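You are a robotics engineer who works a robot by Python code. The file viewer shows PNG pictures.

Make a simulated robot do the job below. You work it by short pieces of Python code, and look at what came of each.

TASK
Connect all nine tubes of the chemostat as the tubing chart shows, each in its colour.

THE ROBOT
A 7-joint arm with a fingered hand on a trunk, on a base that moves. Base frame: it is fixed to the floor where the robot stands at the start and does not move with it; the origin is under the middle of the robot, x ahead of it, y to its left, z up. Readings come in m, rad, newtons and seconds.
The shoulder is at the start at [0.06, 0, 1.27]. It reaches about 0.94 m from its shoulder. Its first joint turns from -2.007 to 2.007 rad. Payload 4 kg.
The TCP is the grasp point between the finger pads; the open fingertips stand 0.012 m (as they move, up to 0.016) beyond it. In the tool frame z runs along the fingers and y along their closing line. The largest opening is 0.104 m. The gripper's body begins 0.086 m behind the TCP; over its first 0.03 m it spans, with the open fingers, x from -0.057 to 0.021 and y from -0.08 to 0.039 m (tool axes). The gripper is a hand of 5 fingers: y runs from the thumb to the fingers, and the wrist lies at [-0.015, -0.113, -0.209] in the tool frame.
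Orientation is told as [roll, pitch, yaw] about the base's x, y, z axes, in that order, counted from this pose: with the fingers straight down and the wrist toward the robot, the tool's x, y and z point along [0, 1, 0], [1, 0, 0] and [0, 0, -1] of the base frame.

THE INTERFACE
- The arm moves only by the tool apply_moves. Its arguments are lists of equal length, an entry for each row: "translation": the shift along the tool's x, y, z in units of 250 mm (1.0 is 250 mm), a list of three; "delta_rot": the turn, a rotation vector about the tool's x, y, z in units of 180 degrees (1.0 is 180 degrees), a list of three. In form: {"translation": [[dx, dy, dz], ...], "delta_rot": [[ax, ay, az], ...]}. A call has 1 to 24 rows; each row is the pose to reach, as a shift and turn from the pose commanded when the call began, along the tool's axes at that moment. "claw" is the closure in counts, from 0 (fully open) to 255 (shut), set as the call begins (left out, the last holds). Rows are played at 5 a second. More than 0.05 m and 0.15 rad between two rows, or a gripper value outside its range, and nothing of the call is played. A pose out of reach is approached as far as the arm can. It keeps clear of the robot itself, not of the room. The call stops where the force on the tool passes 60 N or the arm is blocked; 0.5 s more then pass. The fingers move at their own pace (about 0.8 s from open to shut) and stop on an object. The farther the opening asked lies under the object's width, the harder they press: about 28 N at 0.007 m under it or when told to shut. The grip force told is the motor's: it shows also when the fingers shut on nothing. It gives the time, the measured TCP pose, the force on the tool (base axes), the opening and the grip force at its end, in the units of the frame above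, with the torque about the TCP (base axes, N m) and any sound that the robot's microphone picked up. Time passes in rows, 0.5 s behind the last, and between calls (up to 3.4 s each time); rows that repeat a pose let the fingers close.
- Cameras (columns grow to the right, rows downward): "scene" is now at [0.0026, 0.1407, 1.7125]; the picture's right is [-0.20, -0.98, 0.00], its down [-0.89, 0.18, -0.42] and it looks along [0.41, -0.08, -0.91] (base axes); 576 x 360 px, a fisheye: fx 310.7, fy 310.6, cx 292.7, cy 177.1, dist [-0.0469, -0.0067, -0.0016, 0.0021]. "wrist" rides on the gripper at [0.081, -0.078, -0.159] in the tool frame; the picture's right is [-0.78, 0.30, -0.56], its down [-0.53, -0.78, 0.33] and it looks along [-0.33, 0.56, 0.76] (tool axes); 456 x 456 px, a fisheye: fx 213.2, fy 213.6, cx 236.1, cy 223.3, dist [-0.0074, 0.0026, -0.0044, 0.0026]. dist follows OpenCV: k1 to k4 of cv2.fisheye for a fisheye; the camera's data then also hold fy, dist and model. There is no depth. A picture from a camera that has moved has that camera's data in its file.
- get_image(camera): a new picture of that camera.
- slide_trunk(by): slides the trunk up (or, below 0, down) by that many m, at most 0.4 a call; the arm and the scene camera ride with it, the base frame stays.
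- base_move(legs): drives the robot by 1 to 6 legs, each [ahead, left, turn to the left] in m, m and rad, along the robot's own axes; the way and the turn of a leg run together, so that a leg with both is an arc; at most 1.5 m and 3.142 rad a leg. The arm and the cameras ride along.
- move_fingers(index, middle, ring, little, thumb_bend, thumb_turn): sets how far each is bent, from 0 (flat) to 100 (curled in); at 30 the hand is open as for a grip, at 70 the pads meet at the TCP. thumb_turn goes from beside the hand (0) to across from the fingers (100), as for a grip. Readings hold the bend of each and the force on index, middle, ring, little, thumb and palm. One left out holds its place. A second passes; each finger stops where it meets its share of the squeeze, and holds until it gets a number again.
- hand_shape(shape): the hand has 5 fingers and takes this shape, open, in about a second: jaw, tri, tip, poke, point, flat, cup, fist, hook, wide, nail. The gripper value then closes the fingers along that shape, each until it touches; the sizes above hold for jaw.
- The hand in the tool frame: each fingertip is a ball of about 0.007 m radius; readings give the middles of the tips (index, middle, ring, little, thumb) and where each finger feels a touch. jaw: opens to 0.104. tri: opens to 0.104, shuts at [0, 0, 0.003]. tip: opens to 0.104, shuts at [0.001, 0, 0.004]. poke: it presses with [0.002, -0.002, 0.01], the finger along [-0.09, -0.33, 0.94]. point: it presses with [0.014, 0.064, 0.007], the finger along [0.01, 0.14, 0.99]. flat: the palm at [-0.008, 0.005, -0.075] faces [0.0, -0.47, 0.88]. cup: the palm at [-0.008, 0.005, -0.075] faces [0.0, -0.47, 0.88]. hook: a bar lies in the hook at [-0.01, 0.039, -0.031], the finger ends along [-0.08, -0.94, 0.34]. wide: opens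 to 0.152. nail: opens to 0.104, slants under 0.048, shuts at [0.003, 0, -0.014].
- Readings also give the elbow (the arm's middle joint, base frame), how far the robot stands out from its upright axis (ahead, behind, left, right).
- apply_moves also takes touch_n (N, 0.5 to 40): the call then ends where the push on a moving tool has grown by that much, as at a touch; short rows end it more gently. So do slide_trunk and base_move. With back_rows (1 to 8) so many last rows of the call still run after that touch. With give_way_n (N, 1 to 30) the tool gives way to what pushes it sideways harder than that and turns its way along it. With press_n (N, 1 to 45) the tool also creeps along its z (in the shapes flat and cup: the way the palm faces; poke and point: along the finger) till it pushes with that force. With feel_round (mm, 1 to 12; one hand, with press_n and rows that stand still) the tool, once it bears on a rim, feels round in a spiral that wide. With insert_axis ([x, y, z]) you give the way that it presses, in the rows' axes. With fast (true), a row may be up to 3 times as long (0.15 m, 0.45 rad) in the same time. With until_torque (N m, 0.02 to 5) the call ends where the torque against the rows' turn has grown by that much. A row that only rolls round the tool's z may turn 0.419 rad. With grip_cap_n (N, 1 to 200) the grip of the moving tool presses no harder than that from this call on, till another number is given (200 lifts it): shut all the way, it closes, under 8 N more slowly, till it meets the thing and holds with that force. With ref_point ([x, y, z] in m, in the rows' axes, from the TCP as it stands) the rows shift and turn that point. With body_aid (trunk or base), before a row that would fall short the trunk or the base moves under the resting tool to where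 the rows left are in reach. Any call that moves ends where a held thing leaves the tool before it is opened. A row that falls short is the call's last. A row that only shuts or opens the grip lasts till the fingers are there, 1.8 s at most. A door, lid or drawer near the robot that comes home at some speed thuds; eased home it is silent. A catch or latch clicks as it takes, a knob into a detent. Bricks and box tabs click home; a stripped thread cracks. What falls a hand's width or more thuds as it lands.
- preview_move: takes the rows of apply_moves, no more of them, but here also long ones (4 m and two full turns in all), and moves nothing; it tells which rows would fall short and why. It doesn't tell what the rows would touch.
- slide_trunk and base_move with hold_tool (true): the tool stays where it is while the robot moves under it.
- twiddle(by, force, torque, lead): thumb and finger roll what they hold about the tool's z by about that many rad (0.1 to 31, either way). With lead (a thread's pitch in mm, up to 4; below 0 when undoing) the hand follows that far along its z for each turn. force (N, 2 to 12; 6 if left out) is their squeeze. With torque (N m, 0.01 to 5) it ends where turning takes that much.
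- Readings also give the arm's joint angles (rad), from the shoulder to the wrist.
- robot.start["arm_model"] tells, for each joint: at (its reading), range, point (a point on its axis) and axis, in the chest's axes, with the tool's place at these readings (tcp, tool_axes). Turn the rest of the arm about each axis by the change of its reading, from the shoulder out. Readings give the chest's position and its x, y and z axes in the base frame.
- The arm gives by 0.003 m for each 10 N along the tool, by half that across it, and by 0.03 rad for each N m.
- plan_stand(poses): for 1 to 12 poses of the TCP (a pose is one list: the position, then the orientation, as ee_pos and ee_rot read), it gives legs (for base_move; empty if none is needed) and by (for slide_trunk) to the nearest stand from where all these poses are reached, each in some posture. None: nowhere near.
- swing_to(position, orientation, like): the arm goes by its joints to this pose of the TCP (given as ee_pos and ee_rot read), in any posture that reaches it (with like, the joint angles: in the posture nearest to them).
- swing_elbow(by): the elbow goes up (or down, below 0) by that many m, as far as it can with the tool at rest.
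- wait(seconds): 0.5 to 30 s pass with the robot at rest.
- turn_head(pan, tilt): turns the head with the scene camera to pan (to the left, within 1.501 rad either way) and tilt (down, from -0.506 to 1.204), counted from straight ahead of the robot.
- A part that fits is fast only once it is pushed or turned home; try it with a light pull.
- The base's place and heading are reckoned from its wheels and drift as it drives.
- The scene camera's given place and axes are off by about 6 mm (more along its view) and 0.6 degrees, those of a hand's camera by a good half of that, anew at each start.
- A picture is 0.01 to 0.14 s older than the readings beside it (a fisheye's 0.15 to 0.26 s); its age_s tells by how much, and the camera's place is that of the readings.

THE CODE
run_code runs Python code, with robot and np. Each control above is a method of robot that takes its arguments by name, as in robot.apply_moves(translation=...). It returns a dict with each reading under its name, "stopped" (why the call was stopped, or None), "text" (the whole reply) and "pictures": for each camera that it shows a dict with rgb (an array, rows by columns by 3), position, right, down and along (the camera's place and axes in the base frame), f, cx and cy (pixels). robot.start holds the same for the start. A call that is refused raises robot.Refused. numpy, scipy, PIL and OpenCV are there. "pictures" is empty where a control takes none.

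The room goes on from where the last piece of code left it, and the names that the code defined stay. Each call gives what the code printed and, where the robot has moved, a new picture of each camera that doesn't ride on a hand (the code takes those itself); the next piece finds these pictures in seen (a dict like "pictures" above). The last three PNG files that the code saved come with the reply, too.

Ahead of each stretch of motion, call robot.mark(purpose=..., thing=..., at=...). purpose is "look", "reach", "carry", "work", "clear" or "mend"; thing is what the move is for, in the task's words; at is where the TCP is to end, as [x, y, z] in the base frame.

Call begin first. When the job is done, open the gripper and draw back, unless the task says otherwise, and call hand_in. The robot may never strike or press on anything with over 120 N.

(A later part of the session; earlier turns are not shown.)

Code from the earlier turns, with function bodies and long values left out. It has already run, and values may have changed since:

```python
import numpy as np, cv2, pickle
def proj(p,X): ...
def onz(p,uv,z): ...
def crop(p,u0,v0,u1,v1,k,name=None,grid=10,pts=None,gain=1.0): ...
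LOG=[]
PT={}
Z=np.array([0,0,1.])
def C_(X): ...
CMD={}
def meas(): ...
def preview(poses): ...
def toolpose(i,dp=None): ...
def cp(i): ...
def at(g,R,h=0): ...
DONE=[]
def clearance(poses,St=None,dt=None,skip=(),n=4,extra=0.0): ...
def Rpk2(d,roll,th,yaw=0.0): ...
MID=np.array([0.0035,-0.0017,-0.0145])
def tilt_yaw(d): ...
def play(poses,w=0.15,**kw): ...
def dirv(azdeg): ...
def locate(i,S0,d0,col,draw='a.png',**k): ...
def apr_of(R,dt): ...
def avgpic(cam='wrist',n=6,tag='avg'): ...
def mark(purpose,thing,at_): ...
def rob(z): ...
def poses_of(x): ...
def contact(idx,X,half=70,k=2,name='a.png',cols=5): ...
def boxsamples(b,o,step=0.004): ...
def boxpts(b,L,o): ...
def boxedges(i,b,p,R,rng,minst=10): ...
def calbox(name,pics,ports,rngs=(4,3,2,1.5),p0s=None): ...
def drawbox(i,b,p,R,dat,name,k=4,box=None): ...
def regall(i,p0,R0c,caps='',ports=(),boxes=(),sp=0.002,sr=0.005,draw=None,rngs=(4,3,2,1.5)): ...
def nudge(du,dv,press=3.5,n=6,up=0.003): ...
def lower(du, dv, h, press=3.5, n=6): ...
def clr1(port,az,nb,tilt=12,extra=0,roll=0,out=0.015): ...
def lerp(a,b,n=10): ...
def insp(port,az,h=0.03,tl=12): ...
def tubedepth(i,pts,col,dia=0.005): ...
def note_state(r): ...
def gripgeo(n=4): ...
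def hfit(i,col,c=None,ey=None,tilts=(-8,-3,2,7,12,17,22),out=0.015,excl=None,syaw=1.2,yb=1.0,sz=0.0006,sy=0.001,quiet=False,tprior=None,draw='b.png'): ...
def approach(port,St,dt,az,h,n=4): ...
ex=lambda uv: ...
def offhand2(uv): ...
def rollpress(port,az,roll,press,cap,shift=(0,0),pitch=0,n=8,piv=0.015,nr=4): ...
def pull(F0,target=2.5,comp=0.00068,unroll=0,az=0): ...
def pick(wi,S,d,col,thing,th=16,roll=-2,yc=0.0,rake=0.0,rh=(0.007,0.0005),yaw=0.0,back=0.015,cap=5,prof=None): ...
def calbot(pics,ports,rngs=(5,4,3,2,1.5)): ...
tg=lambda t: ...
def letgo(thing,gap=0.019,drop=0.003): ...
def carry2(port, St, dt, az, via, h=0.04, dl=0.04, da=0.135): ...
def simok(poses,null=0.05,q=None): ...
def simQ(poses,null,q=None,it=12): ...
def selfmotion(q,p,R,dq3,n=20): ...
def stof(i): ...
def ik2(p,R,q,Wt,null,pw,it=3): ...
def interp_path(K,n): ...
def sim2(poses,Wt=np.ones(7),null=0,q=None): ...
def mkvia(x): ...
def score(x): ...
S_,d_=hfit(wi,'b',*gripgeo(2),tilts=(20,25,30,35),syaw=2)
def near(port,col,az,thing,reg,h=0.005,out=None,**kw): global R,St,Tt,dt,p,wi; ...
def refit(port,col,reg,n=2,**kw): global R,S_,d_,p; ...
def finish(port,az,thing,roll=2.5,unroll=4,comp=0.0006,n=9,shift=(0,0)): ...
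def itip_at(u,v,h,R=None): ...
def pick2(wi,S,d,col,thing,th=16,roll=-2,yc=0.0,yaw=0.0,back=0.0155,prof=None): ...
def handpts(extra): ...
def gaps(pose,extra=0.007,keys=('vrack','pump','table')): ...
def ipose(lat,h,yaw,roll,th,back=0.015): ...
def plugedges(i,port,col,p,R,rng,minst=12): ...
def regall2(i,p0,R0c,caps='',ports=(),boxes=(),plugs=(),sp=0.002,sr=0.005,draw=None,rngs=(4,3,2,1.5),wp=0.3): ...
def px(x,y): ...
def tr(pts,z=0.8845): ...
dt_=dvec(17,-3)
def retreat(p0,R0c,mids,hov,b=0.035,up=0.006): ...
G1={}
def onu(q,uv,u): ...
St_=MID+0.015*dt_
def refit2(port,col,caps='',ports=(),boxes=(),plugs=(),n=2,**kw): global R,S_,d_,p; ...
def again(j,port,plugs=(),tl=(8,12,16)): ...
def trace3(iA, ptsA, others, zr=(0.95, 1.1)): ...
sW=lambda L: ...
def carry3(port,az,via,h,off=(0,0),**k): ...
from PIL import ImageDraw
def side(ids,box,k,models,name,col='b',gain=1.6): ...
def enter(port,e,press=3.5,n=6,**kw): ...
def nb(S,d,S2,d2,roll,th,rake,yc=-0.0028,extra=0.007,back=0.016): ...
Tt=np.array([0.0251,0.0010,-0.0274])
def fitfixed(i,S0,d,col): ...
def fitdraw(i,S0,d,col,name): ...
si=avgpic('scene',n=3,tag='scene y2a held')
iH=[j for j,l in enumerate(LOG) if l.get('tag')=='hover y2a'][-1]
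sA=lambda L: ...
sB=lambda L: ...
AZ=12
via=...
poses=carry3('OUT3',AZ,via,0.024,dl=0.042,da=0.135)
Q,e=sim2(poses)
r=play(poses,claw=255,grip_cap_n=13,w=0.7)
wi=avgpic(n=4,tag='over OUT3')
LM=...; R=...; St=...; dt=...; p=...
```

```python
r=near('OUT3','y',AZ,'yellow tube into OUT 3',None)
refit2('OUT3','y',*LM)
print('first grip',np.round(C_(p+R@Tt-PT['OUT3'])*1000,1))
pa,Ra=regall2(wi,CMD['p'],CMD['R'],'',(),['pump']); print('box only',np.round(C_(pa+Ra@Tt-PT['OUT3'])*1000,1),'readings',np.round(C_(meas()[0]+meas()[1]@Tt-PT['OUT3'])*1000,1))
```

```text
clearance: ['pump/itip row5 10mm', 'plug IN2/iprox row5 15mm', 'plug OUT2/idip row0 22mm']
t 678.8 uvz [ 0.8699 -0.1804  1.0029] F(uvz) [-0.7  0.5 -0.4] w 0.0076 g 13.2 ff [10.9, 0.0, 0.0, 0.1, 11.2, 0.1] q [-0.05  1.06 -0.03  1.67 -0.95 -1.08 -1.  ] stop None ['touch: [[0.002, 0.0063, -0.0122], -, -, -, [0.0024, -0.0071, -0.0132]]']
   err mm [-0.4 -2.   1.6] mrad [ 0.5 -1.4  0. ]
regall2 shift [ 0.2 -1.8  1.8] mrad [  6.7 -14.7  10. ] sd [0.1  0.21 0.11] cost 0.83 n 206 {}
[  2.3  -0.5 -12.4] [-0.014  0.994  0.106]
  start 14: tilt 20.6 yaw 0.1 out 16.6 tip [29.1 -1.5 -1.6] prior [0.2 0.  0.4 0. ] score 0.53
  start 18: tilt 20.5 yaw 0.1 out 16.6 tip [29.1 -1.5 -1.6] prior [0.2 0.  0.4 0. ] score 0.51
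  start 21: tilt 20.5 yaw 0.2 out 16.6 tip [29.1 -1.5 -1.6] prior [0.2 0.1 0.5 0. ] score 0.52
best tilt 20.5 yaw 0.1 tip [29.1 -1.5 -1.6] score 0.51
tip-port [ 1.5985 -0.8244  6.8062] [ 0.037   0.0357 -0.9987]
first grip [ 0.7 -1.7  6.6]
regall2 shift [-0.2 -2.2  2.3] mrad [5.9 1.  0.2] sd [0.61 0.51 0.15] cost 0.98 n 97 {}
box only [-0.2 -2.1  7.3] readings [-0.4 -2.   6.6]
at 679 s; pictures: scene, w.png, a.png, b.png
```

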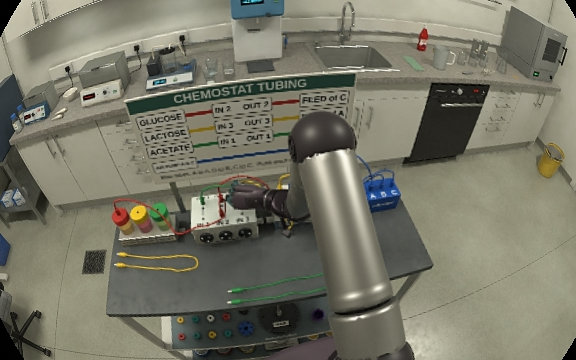

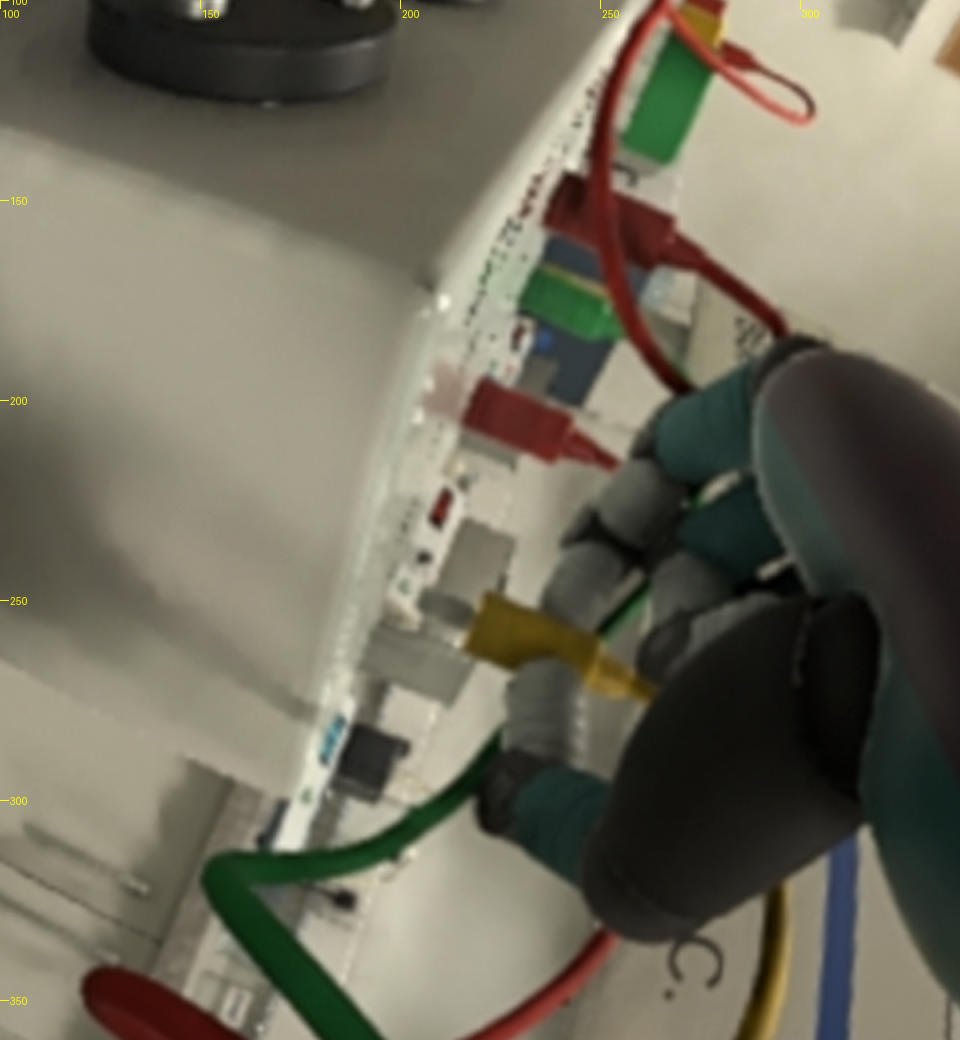

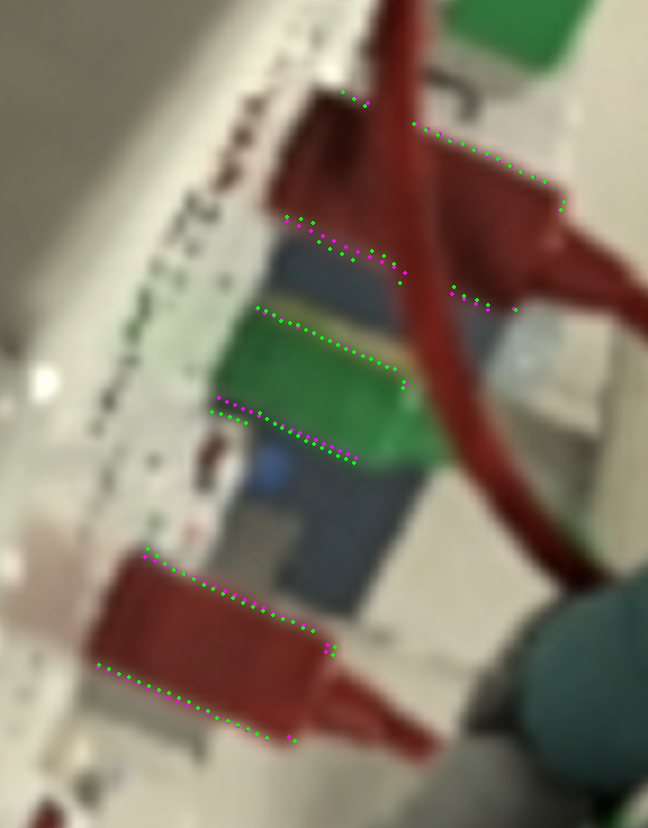

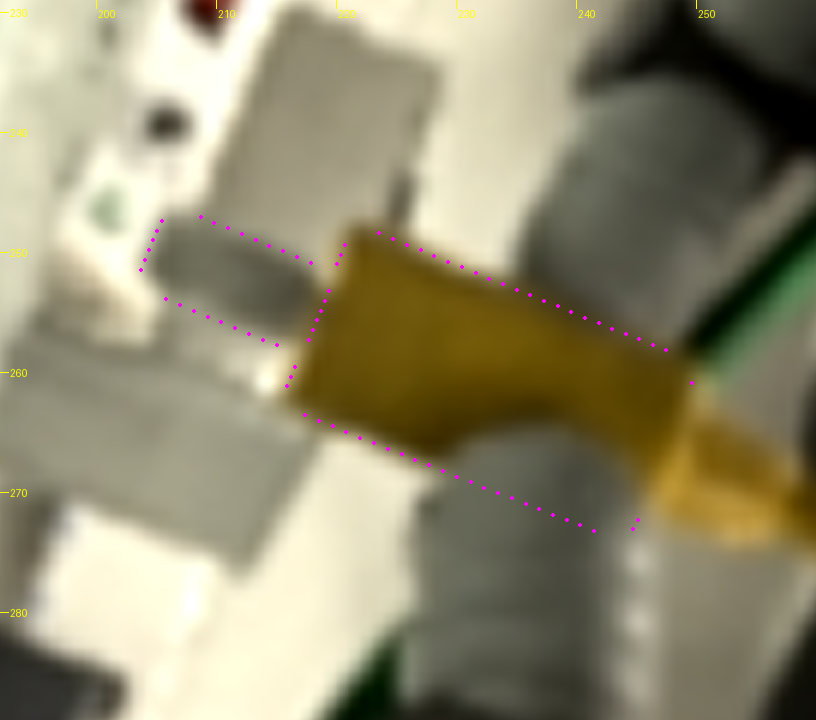

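```python
St=(St+S_)/2; dt=(dt+d_)/np.linalg.norm(dt+d_); Tt=St+0.012*dt
dep=enter('OUT3',np.array([0.0008,-0.0013,0.0067]))
if dep>0.0025: r=finish('OUT3',AZ,'yellow tube in OUT 3',roll=4,comp=0.00057)
wi=avgpic(n=3,tag='OUT3 in'); crop(cp(wi),100,100,340,360,4,'w.png',grid=50,gain=1.1)
p,R=regall2(wi,*toolpose(wi)[:2],*LM); c_,e_=gripgeo(1)
print('grip',np.round(C_(p+R@c_-PT['OUT3'])*1000,1),'tip if unmoved',np.round(C_(p+R@Tt-PT['OUT3'])*1000,1),DONE)
```

```text
t 680.8 uvz [ 0.8692 -0.1782  0.9936] F(uvz) [-0.4 -0.2  4.2] w 0.0076 g 13.0 ff [11.1, 0.0, 0.0, 0.0, 12.1, 0.0] q [-0.05  1.09 -0.02  1.66 -0.94 -1.09 -1.01] stop None ['mean force: [-0.18, -0.02, 2.8]', 'touch: [[0.0023, 0.0053, -0.0123], -, -, -, [0.0031, -0.0072, -0.0129]]']
depth by readings 2.6 mm [0.003, 0.0091, -0.0135] [0.0023, -0.0119, -0.0162] None
t 682.8 uvz [ 0.8708 -0.1781  0.9828] F(uvz) [-3.1 -2.6 17.5] w 0.0056 g 24.2 ff [22.6, 0.1, 0.0, 0.0, 24.0, 0.0] q [-0.03  1.15 -0.01  1.62 -0.94 -1.14 -0.99] stop None ['mean force: [-0.84, -2.72, 13.34]', 'touch: [[0.0007, 0.006, -0.0099], -, -, -, [0.0029, -0.0066, -0.011]]', 'heard: snap']
sank 10.9 [0.0022, 0.0096, -0.0128] [-0.0011, -0.0113, -0.0152] M about grip uvz [-0.006 -0.081 -0.052] heard snap
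t 684.3 uvz [ 0.8697 -0.1782  0.9852] F(uvz) [-1.5 -0.3 -5.6] w 0.0055 g 8.9 ff [10.2, 0.0, 0.0, 0.1, 10.2, 0.0] q [-0.05  1.11 -0.02  1.65 -0.94 -1.1  -1.02] stop None ['mean force: [-0.63, -0.44, -4.82]', 'touch: [[0.0048, 0.0049, -0.0103], -, -, -, [0.0033, -0.0064, -0.0111]]']
   err mm [ 0.9 -0.2 -9.4] mrad [ 0.2  0.8 -1. ]
rose 2.4 None mean F [-0.63, -0.44, -4.82] [0.0043, 0.0096, -0.0128]
regall2 shift [ 0.3  0.4 -0.3] mrad [  2.5 -12.8  -2.1] sd [0.1  0.19 0.1 ] cost 0.49 n 120 {}
grip [-0.7  1.4 14.5] tip if unmoved [ -0.3   1.  -12.2] ['OUT2', 'FC', 'AC', 'PC', 'IN2', 'GLU', 'AB', 'PB', 'FB', 'OUT1', 'PA', 'AA', 'FA', 'OUT3']
at 684 s; pictures: scene, w.png
```

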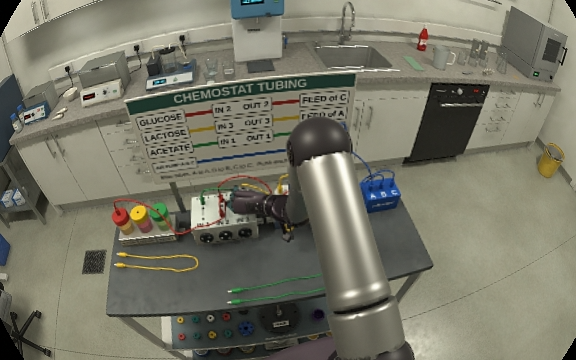

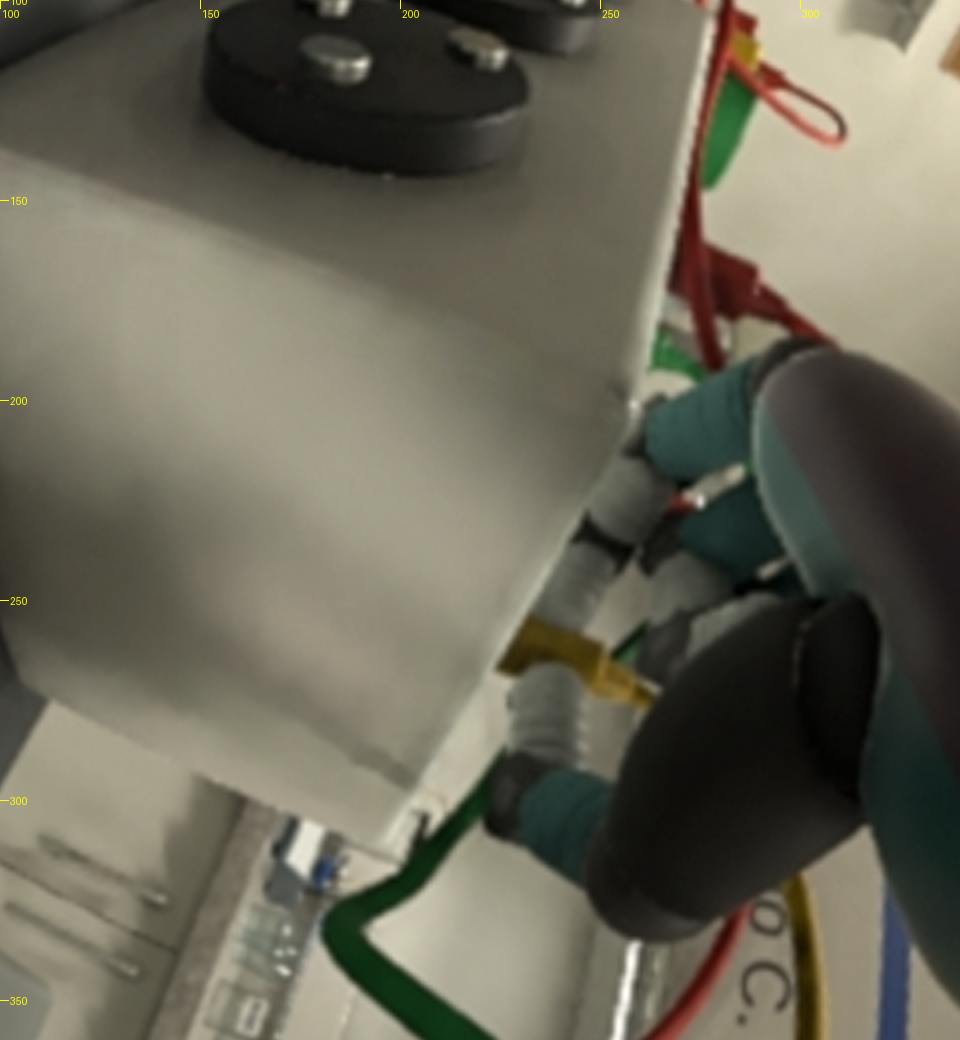

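```python
crop(cp(wi),0,0,456,456,2,'w.png',gain=1.1)
si=avgpic('scene',n=3,tag='scene OUT3 done'); crop(cp(si),200,150,380,310,6,'a.png',grid=20,gain=1.2)
print('camera',C_(CMD['p']+CMD['R']@np.array([0.081,-0.078,-0.159])),'wrist',C_(CMD['p']+CMD['R']@np.array([-0.015,-0.113,-0.209])))
```

```text
camera [ 0.712  -0.2892  0.9602] wrist [ 0.7036 -0.3292  1.0663]
at 684 s; pictures: w.png, a.png
```

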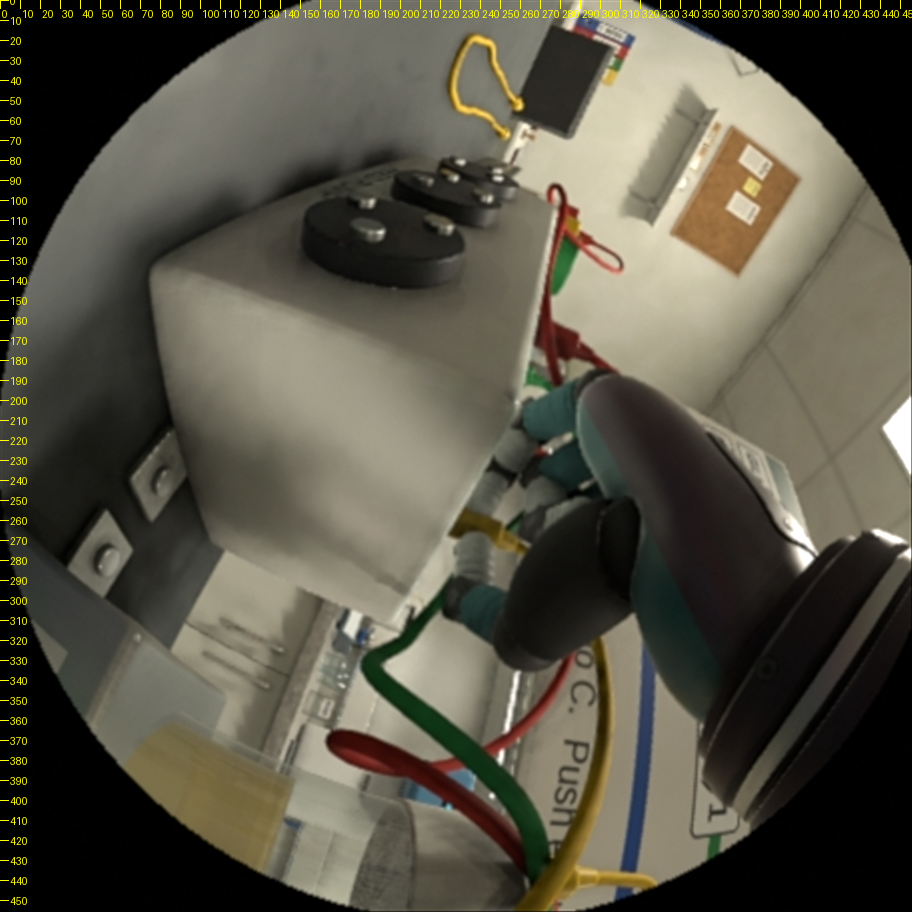

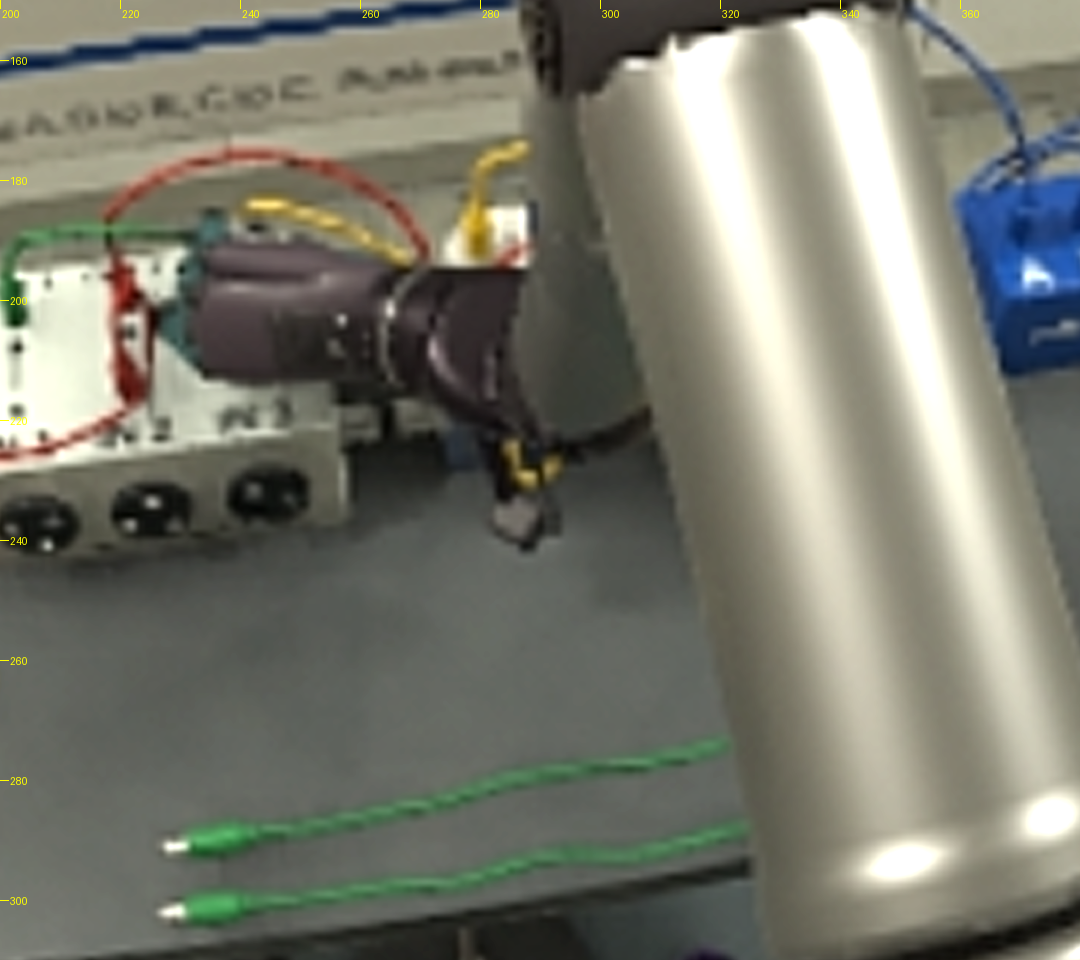

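```python
si=avgpic('scene',n=8,tag='scene OUT3 done')
I=crop(cp(si),262,200,312,250,18,None,grid=0,gain=1.6); D_=ImageDraw.Draw(I); q=cp(si)
for nm,x in (('cam',[0.081,-0.078,-0.159]),('camc',[0.085,-0.084,-0.168]),('arm',[0.045,-0.087,-0.172]),('arm0',[0.02,-0.09,-0.175]),('wrist',[-0.015,-0.113,-0.209])):
    uv=proj(q,meas()[0]+meas()[1]@np.array(x))[0]; x_,y_=(uv-(262,200))*18; D_.ellipse([x_-3,y_-3,x_+3,y_+3],fill=(255,0,255)); D_.text((x_+5,y_),nm,fill=(255,0,255))
I.save('a.png')
for z in (0.885,0.92,0.95,0.98,1.0): print(z,np.round(C_(np.ravel(onz(q,np.array((288.,229.5)),z))),3),np.round(C_(np.ravel(onz(q,np.array((285.,224.)),z))),3))
crop(cp(wi),200,380,360,456,6,'b.png',grid=10,gain=1.3)
tubedepth(wi,[(299,340),(301,360),(299,385),(293,410),(283,430),(270,448)],'y',dia=0.005);
```

```text
0.885 [ 0.773 -0.317  0.885] [ 0.796 -0.312  0.885]
0.92 [ 0.75  -0.313  0.92 ] [ 0.772 -0.308  0.92 ]
0.95 [ 0.729 -0.309  0.95 ] [ 0.75  -0.304  0.95 ]
0.98 [ 0.709 -0.306  0.98 ] [ 0.729 -0.301  0.98 ]
1.0 [ 0.695 -0.303  1.   ] [ 0.715 -0.298  1.   ]
[299. 340.] w 5.8 px dist 0.194 [ 0.873 -0.225  1.06 ]
[301. 360.] w 6.2 px dist 0.183 [ 0.867 -0.245  1.059]
[299. 385.] w 2.0 px dist 0.574 [ 1.189 -0.233  1.284]
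[293. 410.] w 4.8 px dist 0.240 [ 0.918 -0.29   1.092]
[283. 430.] w 6.8 px dist 0.168 [ 0.859 -0.304  1.048]
[270. 448.] w 3.4 px dist 0.340 [ 1.002 -0.358  1.129]
at 684 s; pictures: a.png, b.png
```

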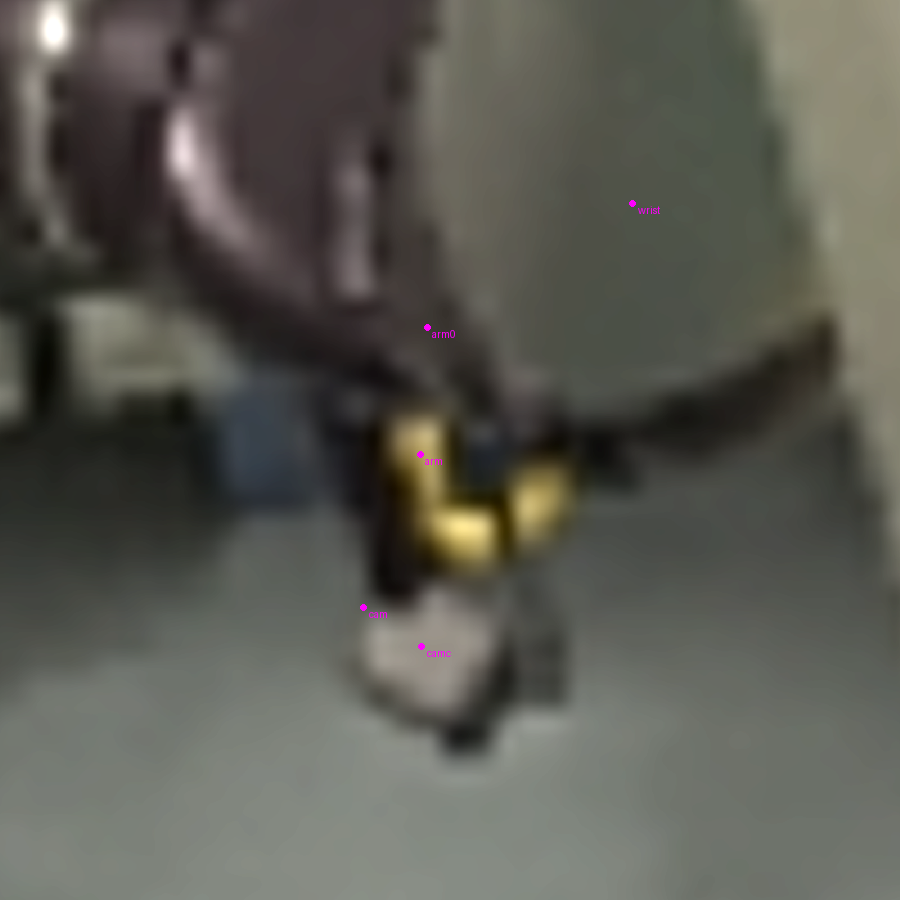

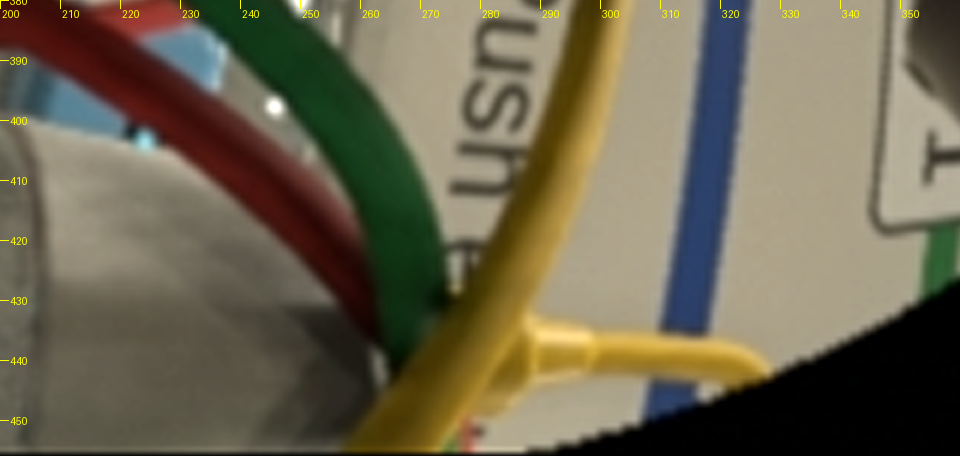

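```python
S,d=G1['g1b']; S=S.copy(); S[2]=0.8886; d=dirv(90.5); col='g'
Rp=Rpk2(d,-1.5,17); g=S-0.016*d; g[2]=0.8888
hov=at(g-0.0028*Rp[:,1]*[1,1,0],Rp,0.028); print(np.round(apr_of(Rp,dt_),1))
mids=[(0.765,-0.20,1.012,190,86,0),(0.68,-0.185,1.02,160,58,0),(0.59,-0.14,0.975,112,18,1)]
p0,R0c=CMD['p']-0.002*Z,CMD['R'].copy()
ps=retreat(p0,R0c,mids,hov,b=0.035,up=0.01); print(len(ps)); clearance(ps,n=6); Q,e=sim2(ps); print(np.round(Q[::2],2),e); pv=preview(ps)
for j,(p_,R_) in enumerate(ps[:8]): print(j,np.round(C_(p_+R_@MID),3),np.round(C_(p_+R_@np.array([0.081,-0.078,-0.159])),3))
```

```text
[93.5  0.1  2.4]
23
clearance: ['plug OUT3/itip row0 6mm', 'plug IN2/ipip row0 11mm', 'pump/itip row0 15mm', 'table/itip row22 28mm', 'plug OUT2/idip row0 32mm', 'vA/fl1 row0 45mm']
[[-0.05  1.11 -0.02  1.65 -0.94 -1.1  -1.02]
 [-0.04  1.04 -0.03  1.8  -0.92 -1.15 -1.08]
 [-0.04  0.91  0.    2.08 -0.78 -1.18 -1.15]
 [-0.1   0.79  0.06  2.21 -0.52 -1.02 -1.1 ]
 [-0.18  0.68  0.1   2.26 -0.26 -0.81 -1.03]
 [-0.26  0.6   0.13  2.28  0.   -0.65 -0.96]
 [-0.34  0.57  0.14  2.28  0.26 -0.54 -0.9 ]
 [-0.39  0.57  0.15  2.27  0.47 -0.48 -0.82]
 [-0.39  0.6   0.2   2.27  0.6  -0.47 -0.68]
 [-0.31  0.68  0.31  2.31  0.59 -0.58 -0.44]
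 [-0.22  0.85  0.42  2.35  0.49 -0.8  -0.17]
 [-0.19  1.    0.45  2.36  0.42 -0.98 -0.01]] 1.7158181545653952e-11
23 rows; every row is in reach
fingertips at the last pose, as now bent (base frame): [[0.572, 0.094, 0.915], [0.569, 0.065, 0.954], [0.573, 0.047, 0.956], [0.577, 0.036, 0.957], [0.553, 0.084, 0.916]]
0 [ 0.843 -0.186  0.991] [ 0.699 -0.292  0.963]
1 [ 0.818 -0.191  0.998] [ 0.674 -0.297  0.97 ]
2 [ 0.78  -0.198  1.009] [ 0.634 -0.301  0.983]
3 [ 0.745 -0.199  1.013] [ 0.59  -0.29   0.995]
4 [ 0.726 -0.197  1.015] [ 0.563 -0.274  1.011]
5 [ 0.714 -0.194  1.016] [ 0.544 -0.256  1.026]
6 [ 0.703 -0.191  1.017] [ 0.53  -0.238  1.042]
7 [ 0.693 -0.189  1.019] [ 0.52  -0.22   1.058]
at 684 s; pictures: scene
```

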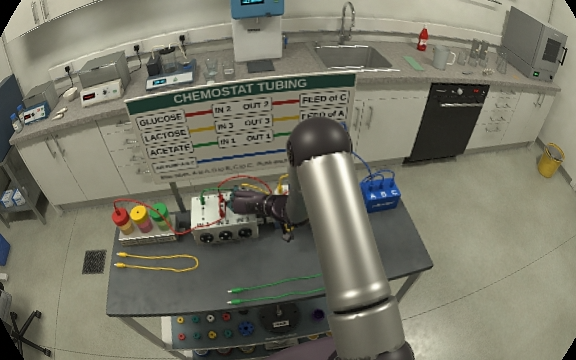

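```python
p0,R0c=letgo('yellow tube in OUT 3',gap=0.018,drop=0.002)
ps=retreat(p0,R0c,mids,hov,b=0.035,up=0.01)
r=play(ps[:3],w=0.5)
wm=avgpic(n=2,tag='back from OUT3'); crop(cp(wm),0,0,456,456,2,'w.png',gain=1.1)
si=avgpic('scene',n=3,tag='scene back from OUT3'); crop(cp(si),200,150,380,310,6,'a.png',grid=20,gain=1.2)
```

```text
t 685.3 uvz [ 0.8684 -0.1782  0.9857] F(uvz) [0.3 1.1 0.6] w 0.0191 g 0.1 ff [0.0, 0.0, 0.1, 0.1, 0.0, 0.1] q [-0.05  1.11 -0.02  1.65 -0.94 -1.1  -1.02] stop None []
   err mm [-1.3 -0.   0.6] mrad [ 1.1 -1.7 -0. ]
t 686.6 uvz [ 0.7952 -0.1946  1.0052] F(uvz) [-0.3  0.6 -0.3] w 0.0184 g 0.1 ff [0.0, 0.0, 0.0, 0.1, 0.0, 0.0] q [-0.03  0.98 -0.02  1.94 -0.88 -1.19 -1.14] stop None []
   err mm [ 0.1 -0.6 -2.2] mrad [ 1.1 -2.6 -5.1]
at 687 s; pictures: scene, w.png, a.png
```

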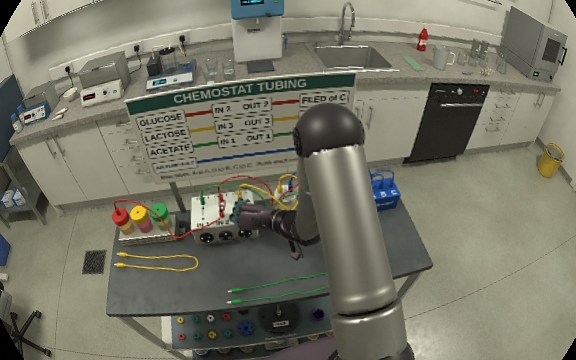

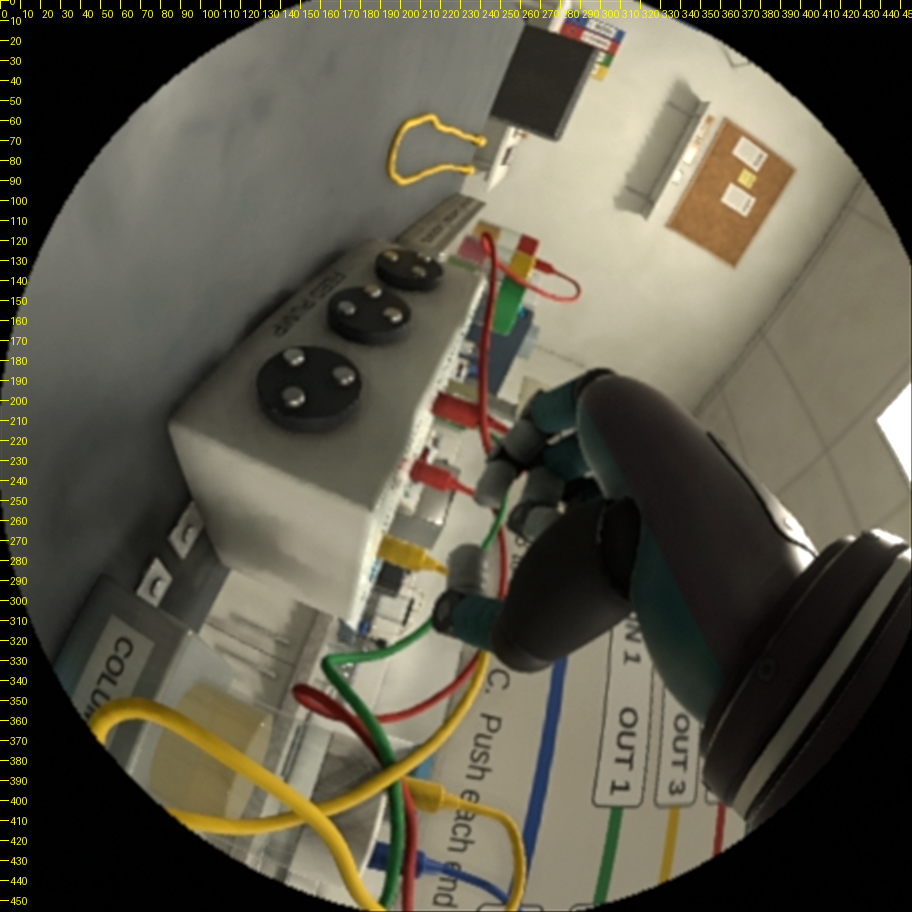

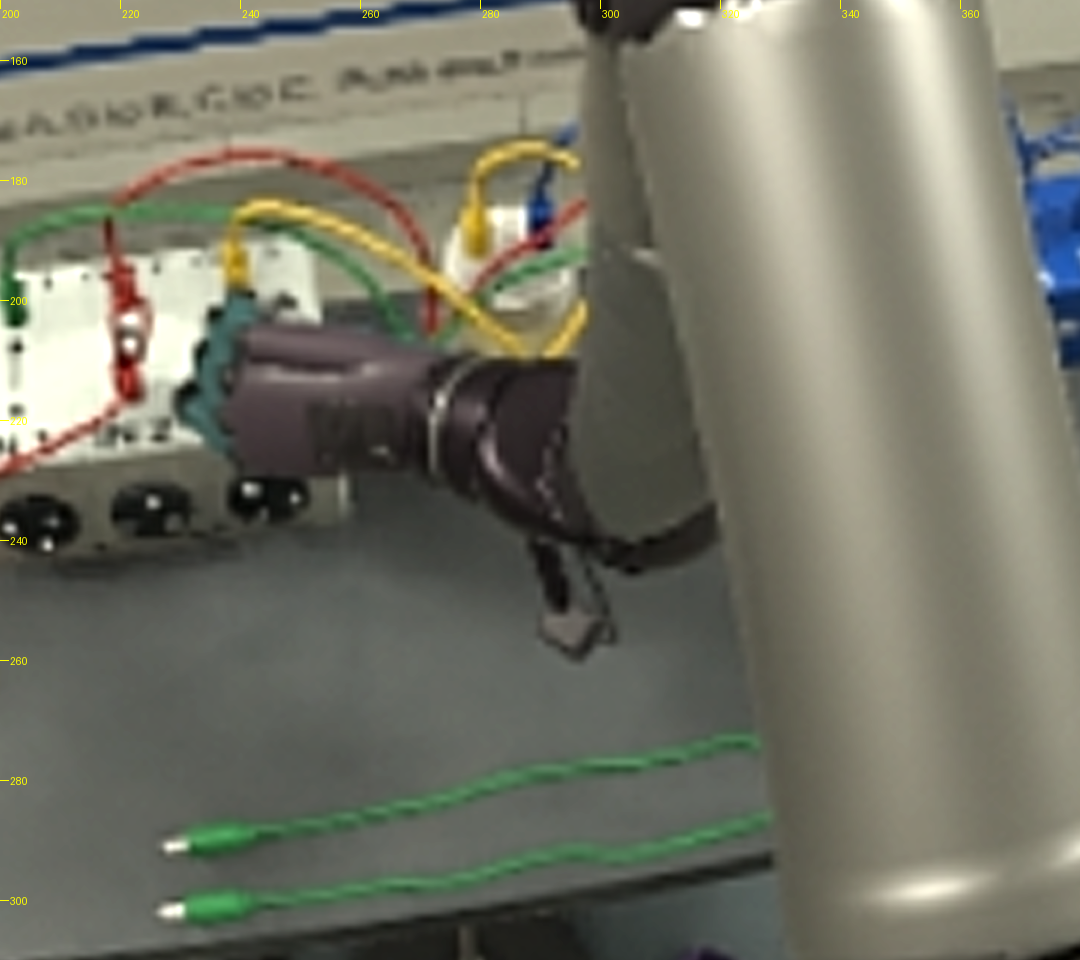

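```python
mark('reach','green tube',at(g,Rp)[0])
r=play(ps[3:],w=0.7); print(np.round(r['joint angles'],2))
wi=avgpic(n=3,tag='hover g1b'); crop(cp(wi),0,0,456,456,2,'w.png')
S,d=locate(wi,S,d,col,rng=0.012,daz=18,sz=0.0004,sd_=0.03); print(C_(S),C_(d))
Sn,dn=locate(wi,G1['g1a'][0],dirv(93),col,rng=0.008,daz=12,sz=0.0004,sd_=0.03,draw=None)
```

```text
t 691.1 uvz [ 0.5546 -0.1276  0.9025] F(uvz) [-0.9 -0.1 -0.4] w 0.0184 g 0.2 ff [0.1, 0.0, 0.0, 0.0, 0.0, 0.0] q [-0.18  1.03  0.45  2.35  0.4  -1.01  0.02] stop None []
   err mm [2.1 0.2 0.3] mrad [-3.   0.1 -0.2]
[-0.18  1.03  0.45  2.35  0.4  -1.01  0.02]
search score 1.29
lying S [ 0.5541 -0.1142  0.8879] az 89.6 el -1.5 cost 0.27
[ 0.5541 -0.1142  0.8879] [ 0.0065  0.9996 -0.0266]
search score 0.91
lying S [ 0.5879 -0.1188  0.8881] az 88.5 el -0.6 cost 0.38
at 691 s; pictures: scene, w.png, a.png
```

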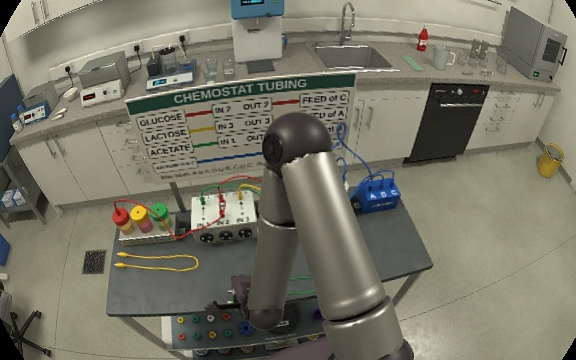

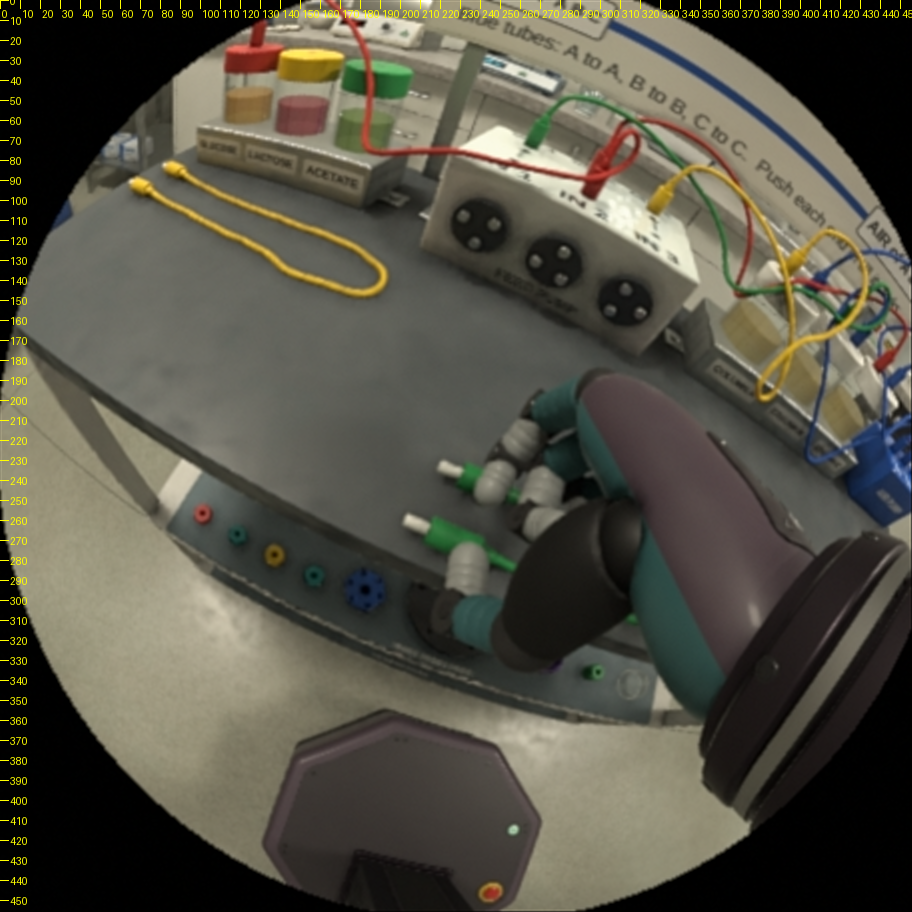

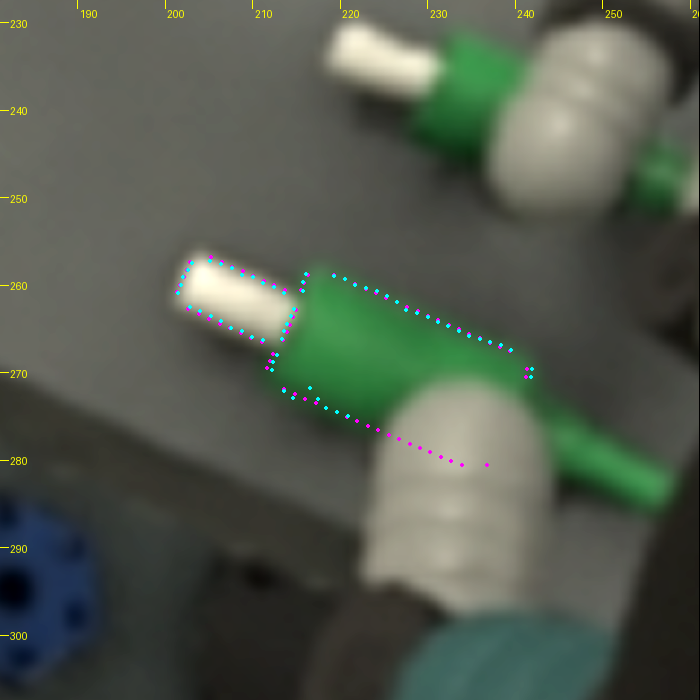

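```python
for uv in ((182,271),(200,278.8),(220,287)): print(np.round(C_(np.ravel(onz(cp(wi),np.array(uv),0.882))),4))
iHg=wi
prof=[(0.024,0),(0.017,0),(0.011,0),(0.0078,0.001),(0.006,0.0038),(0.004,0.0062),(0.002,0.0076),(0.0,0.008),(-0.001,0.008),(-0.002,0.008),(-0.003,0.008)]
S=S.copy(); S[2]=0.8886
res=pick2(wi,S,dirv(90.5),'g','green tube',th=17,roll=-1.5,yc=-0.0028,back=0.016,prof=prof)
if res: wi,St,dt=res; print(np.round(St*1000,1),tilt_yaw(dt))
crop(LOG[-1],170,200,290,320,7,'w.png')
```

```text
[ 0.5372 -0.09    0.882 ]
[ 0.5376 -0.1077  0.882 ]
[ 0.5381 -0.1275  0.882 ]
clearance: ['pump/ipip row0 157mm', 'plug IN2/ipip row0 185mm', 'vrack/palm row2 212mm']
t 694.2 uvz [ 0.5437 -0.1293  0.872 ] F(uvz) [0.9 0.5 2.7] w 0.0178 g 0.0 ff [2.6, 0.0, 0.1, 0.1, 0.0, 0.1] q [-0.21  1.15  0.42  2.32  0.35 -1.1   0.05] stop stopped in row 11: the force on the tool changed by as much as was asked; the commanded pose now lies on the row's line, as far along as the tool got ['touch: [[-0.0013, 0.0121, -0.0089], -, -, -, -]', "stopped in row 11: the force on the tool changed by as much as was asked; the commanded pose now lies on the row's line, as far along as the tool got"]
pinch centre off goal mm [-0.8 -0.8 -2.2] [[-0.0013, 0.0121, -0.0089], None, None, None, None]
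search score 1.42
lying S [ 0.541  -0.1161  0.8879] az 93.1 el -3.4 cost 0.37
out 13.5
t 696.2 uvz [ 0.5438 -0.1285  0.8722] F(uvz) [ 0.2 -0.3  1.8] w 0.0096 g 5.6 ff [6.6, 0.0, 0.0, 0.0, 4.3, 0.0] q [-0.21  1.16  0.42  2.32  0.35 -1.1   0.05] stop None ['mean force: [0.43, 0.0, 2.27]', 'touch: [[0.0019, 0.008, -0.0131], -, -, -, [0.0027, -0.0076, -0.0142]]']
[0.0036, 0.0104, -0.014] [0.0032, -0.0135, -0.0148] [[0.0019, 0.008, -0.0131], None, None, None, [0.0027, -0.0076, -0.0142]]
contact middle [  2.3   0.2 -13.6]
  start 19: tilt 19.7 yaw -4.9 out 14.0 tip [26.7 -3.1 -4.2] prior [ 0.1 -0.  -1.7  0.2] score 0.49
best tilt 19.7 yaw -4.9 tip [26.7 -3.1 -4.2] score 0.49
[15.5 -2.1 -8.2] (np.float64(19.737453839153538), np.float64(-4.90141180523803))
at 696 s; pictures: scene, a.png, b.png, w.png
```

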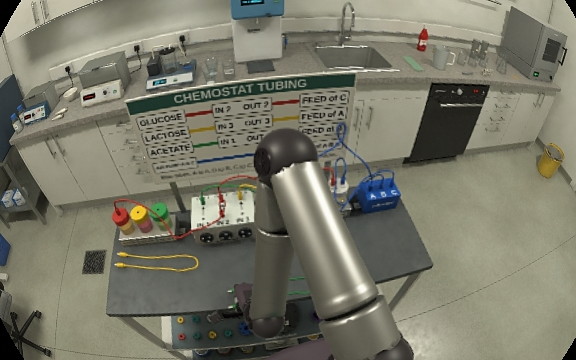

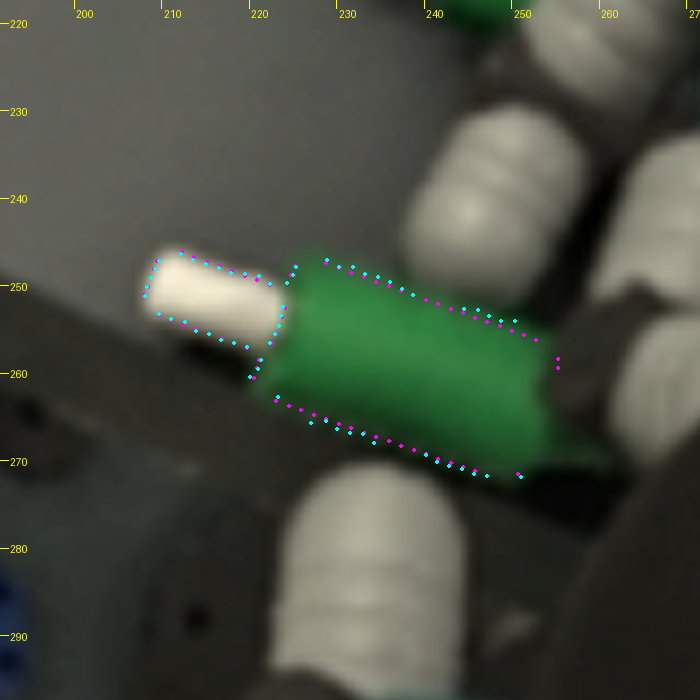

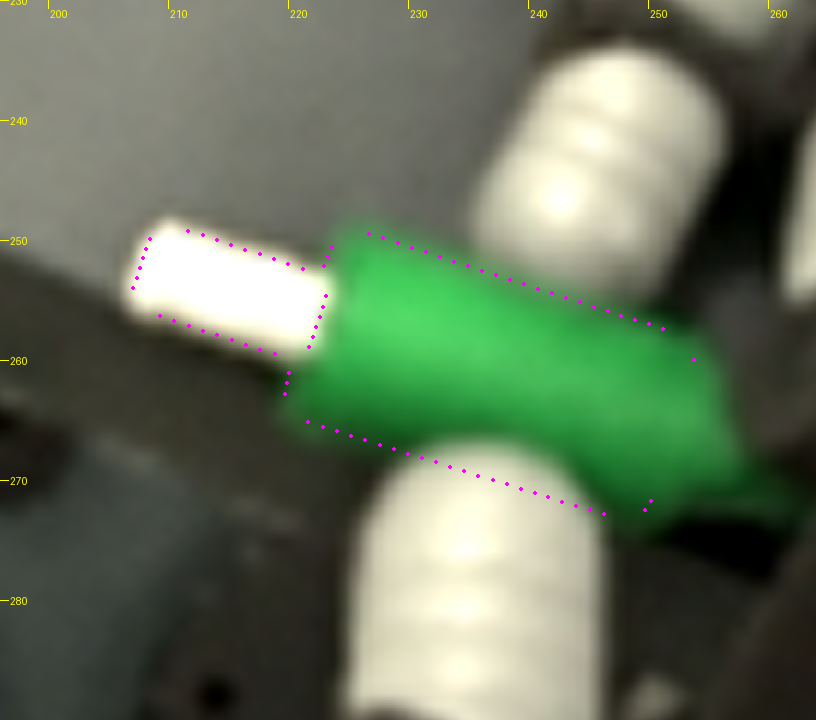

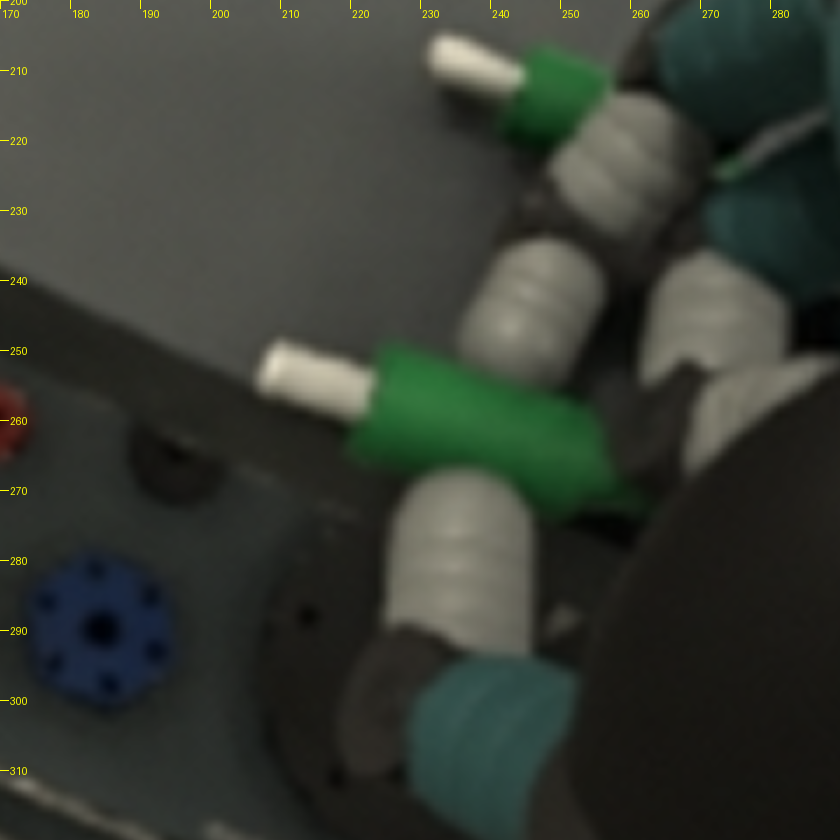

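```python
si=avgpic('scene',n=4,tag='scene g1b held'); crop(cp(si),105,185,245,255,9,'a.png',grid=10,gain=1.0)
crop(cp(iHg),100,0,330,110,6,'b.png',grid=10,gain=1.0)
print({k:np.round((proj(cp(si),PT[k])[0]-(105,185))*9).tolist() for k in ('IN1','ACE','LAC')},{k:np.round((proj(cp(iHg),PT[k])[0]-(100,0))*6).tolist() for k in ('IN1','ACE','LAC')})
```

```text
{'IN1': [882.0, 300.0], 'ACE': [475.0, 217.0], 'LAC': [295.0, 240.0]} {'IN1': [944.0, 479.0], 'ACE': [542.0, 192.0], 'LAC': [338.0, 154.0]}
at 696 s; pictures: a.png, b.png
```

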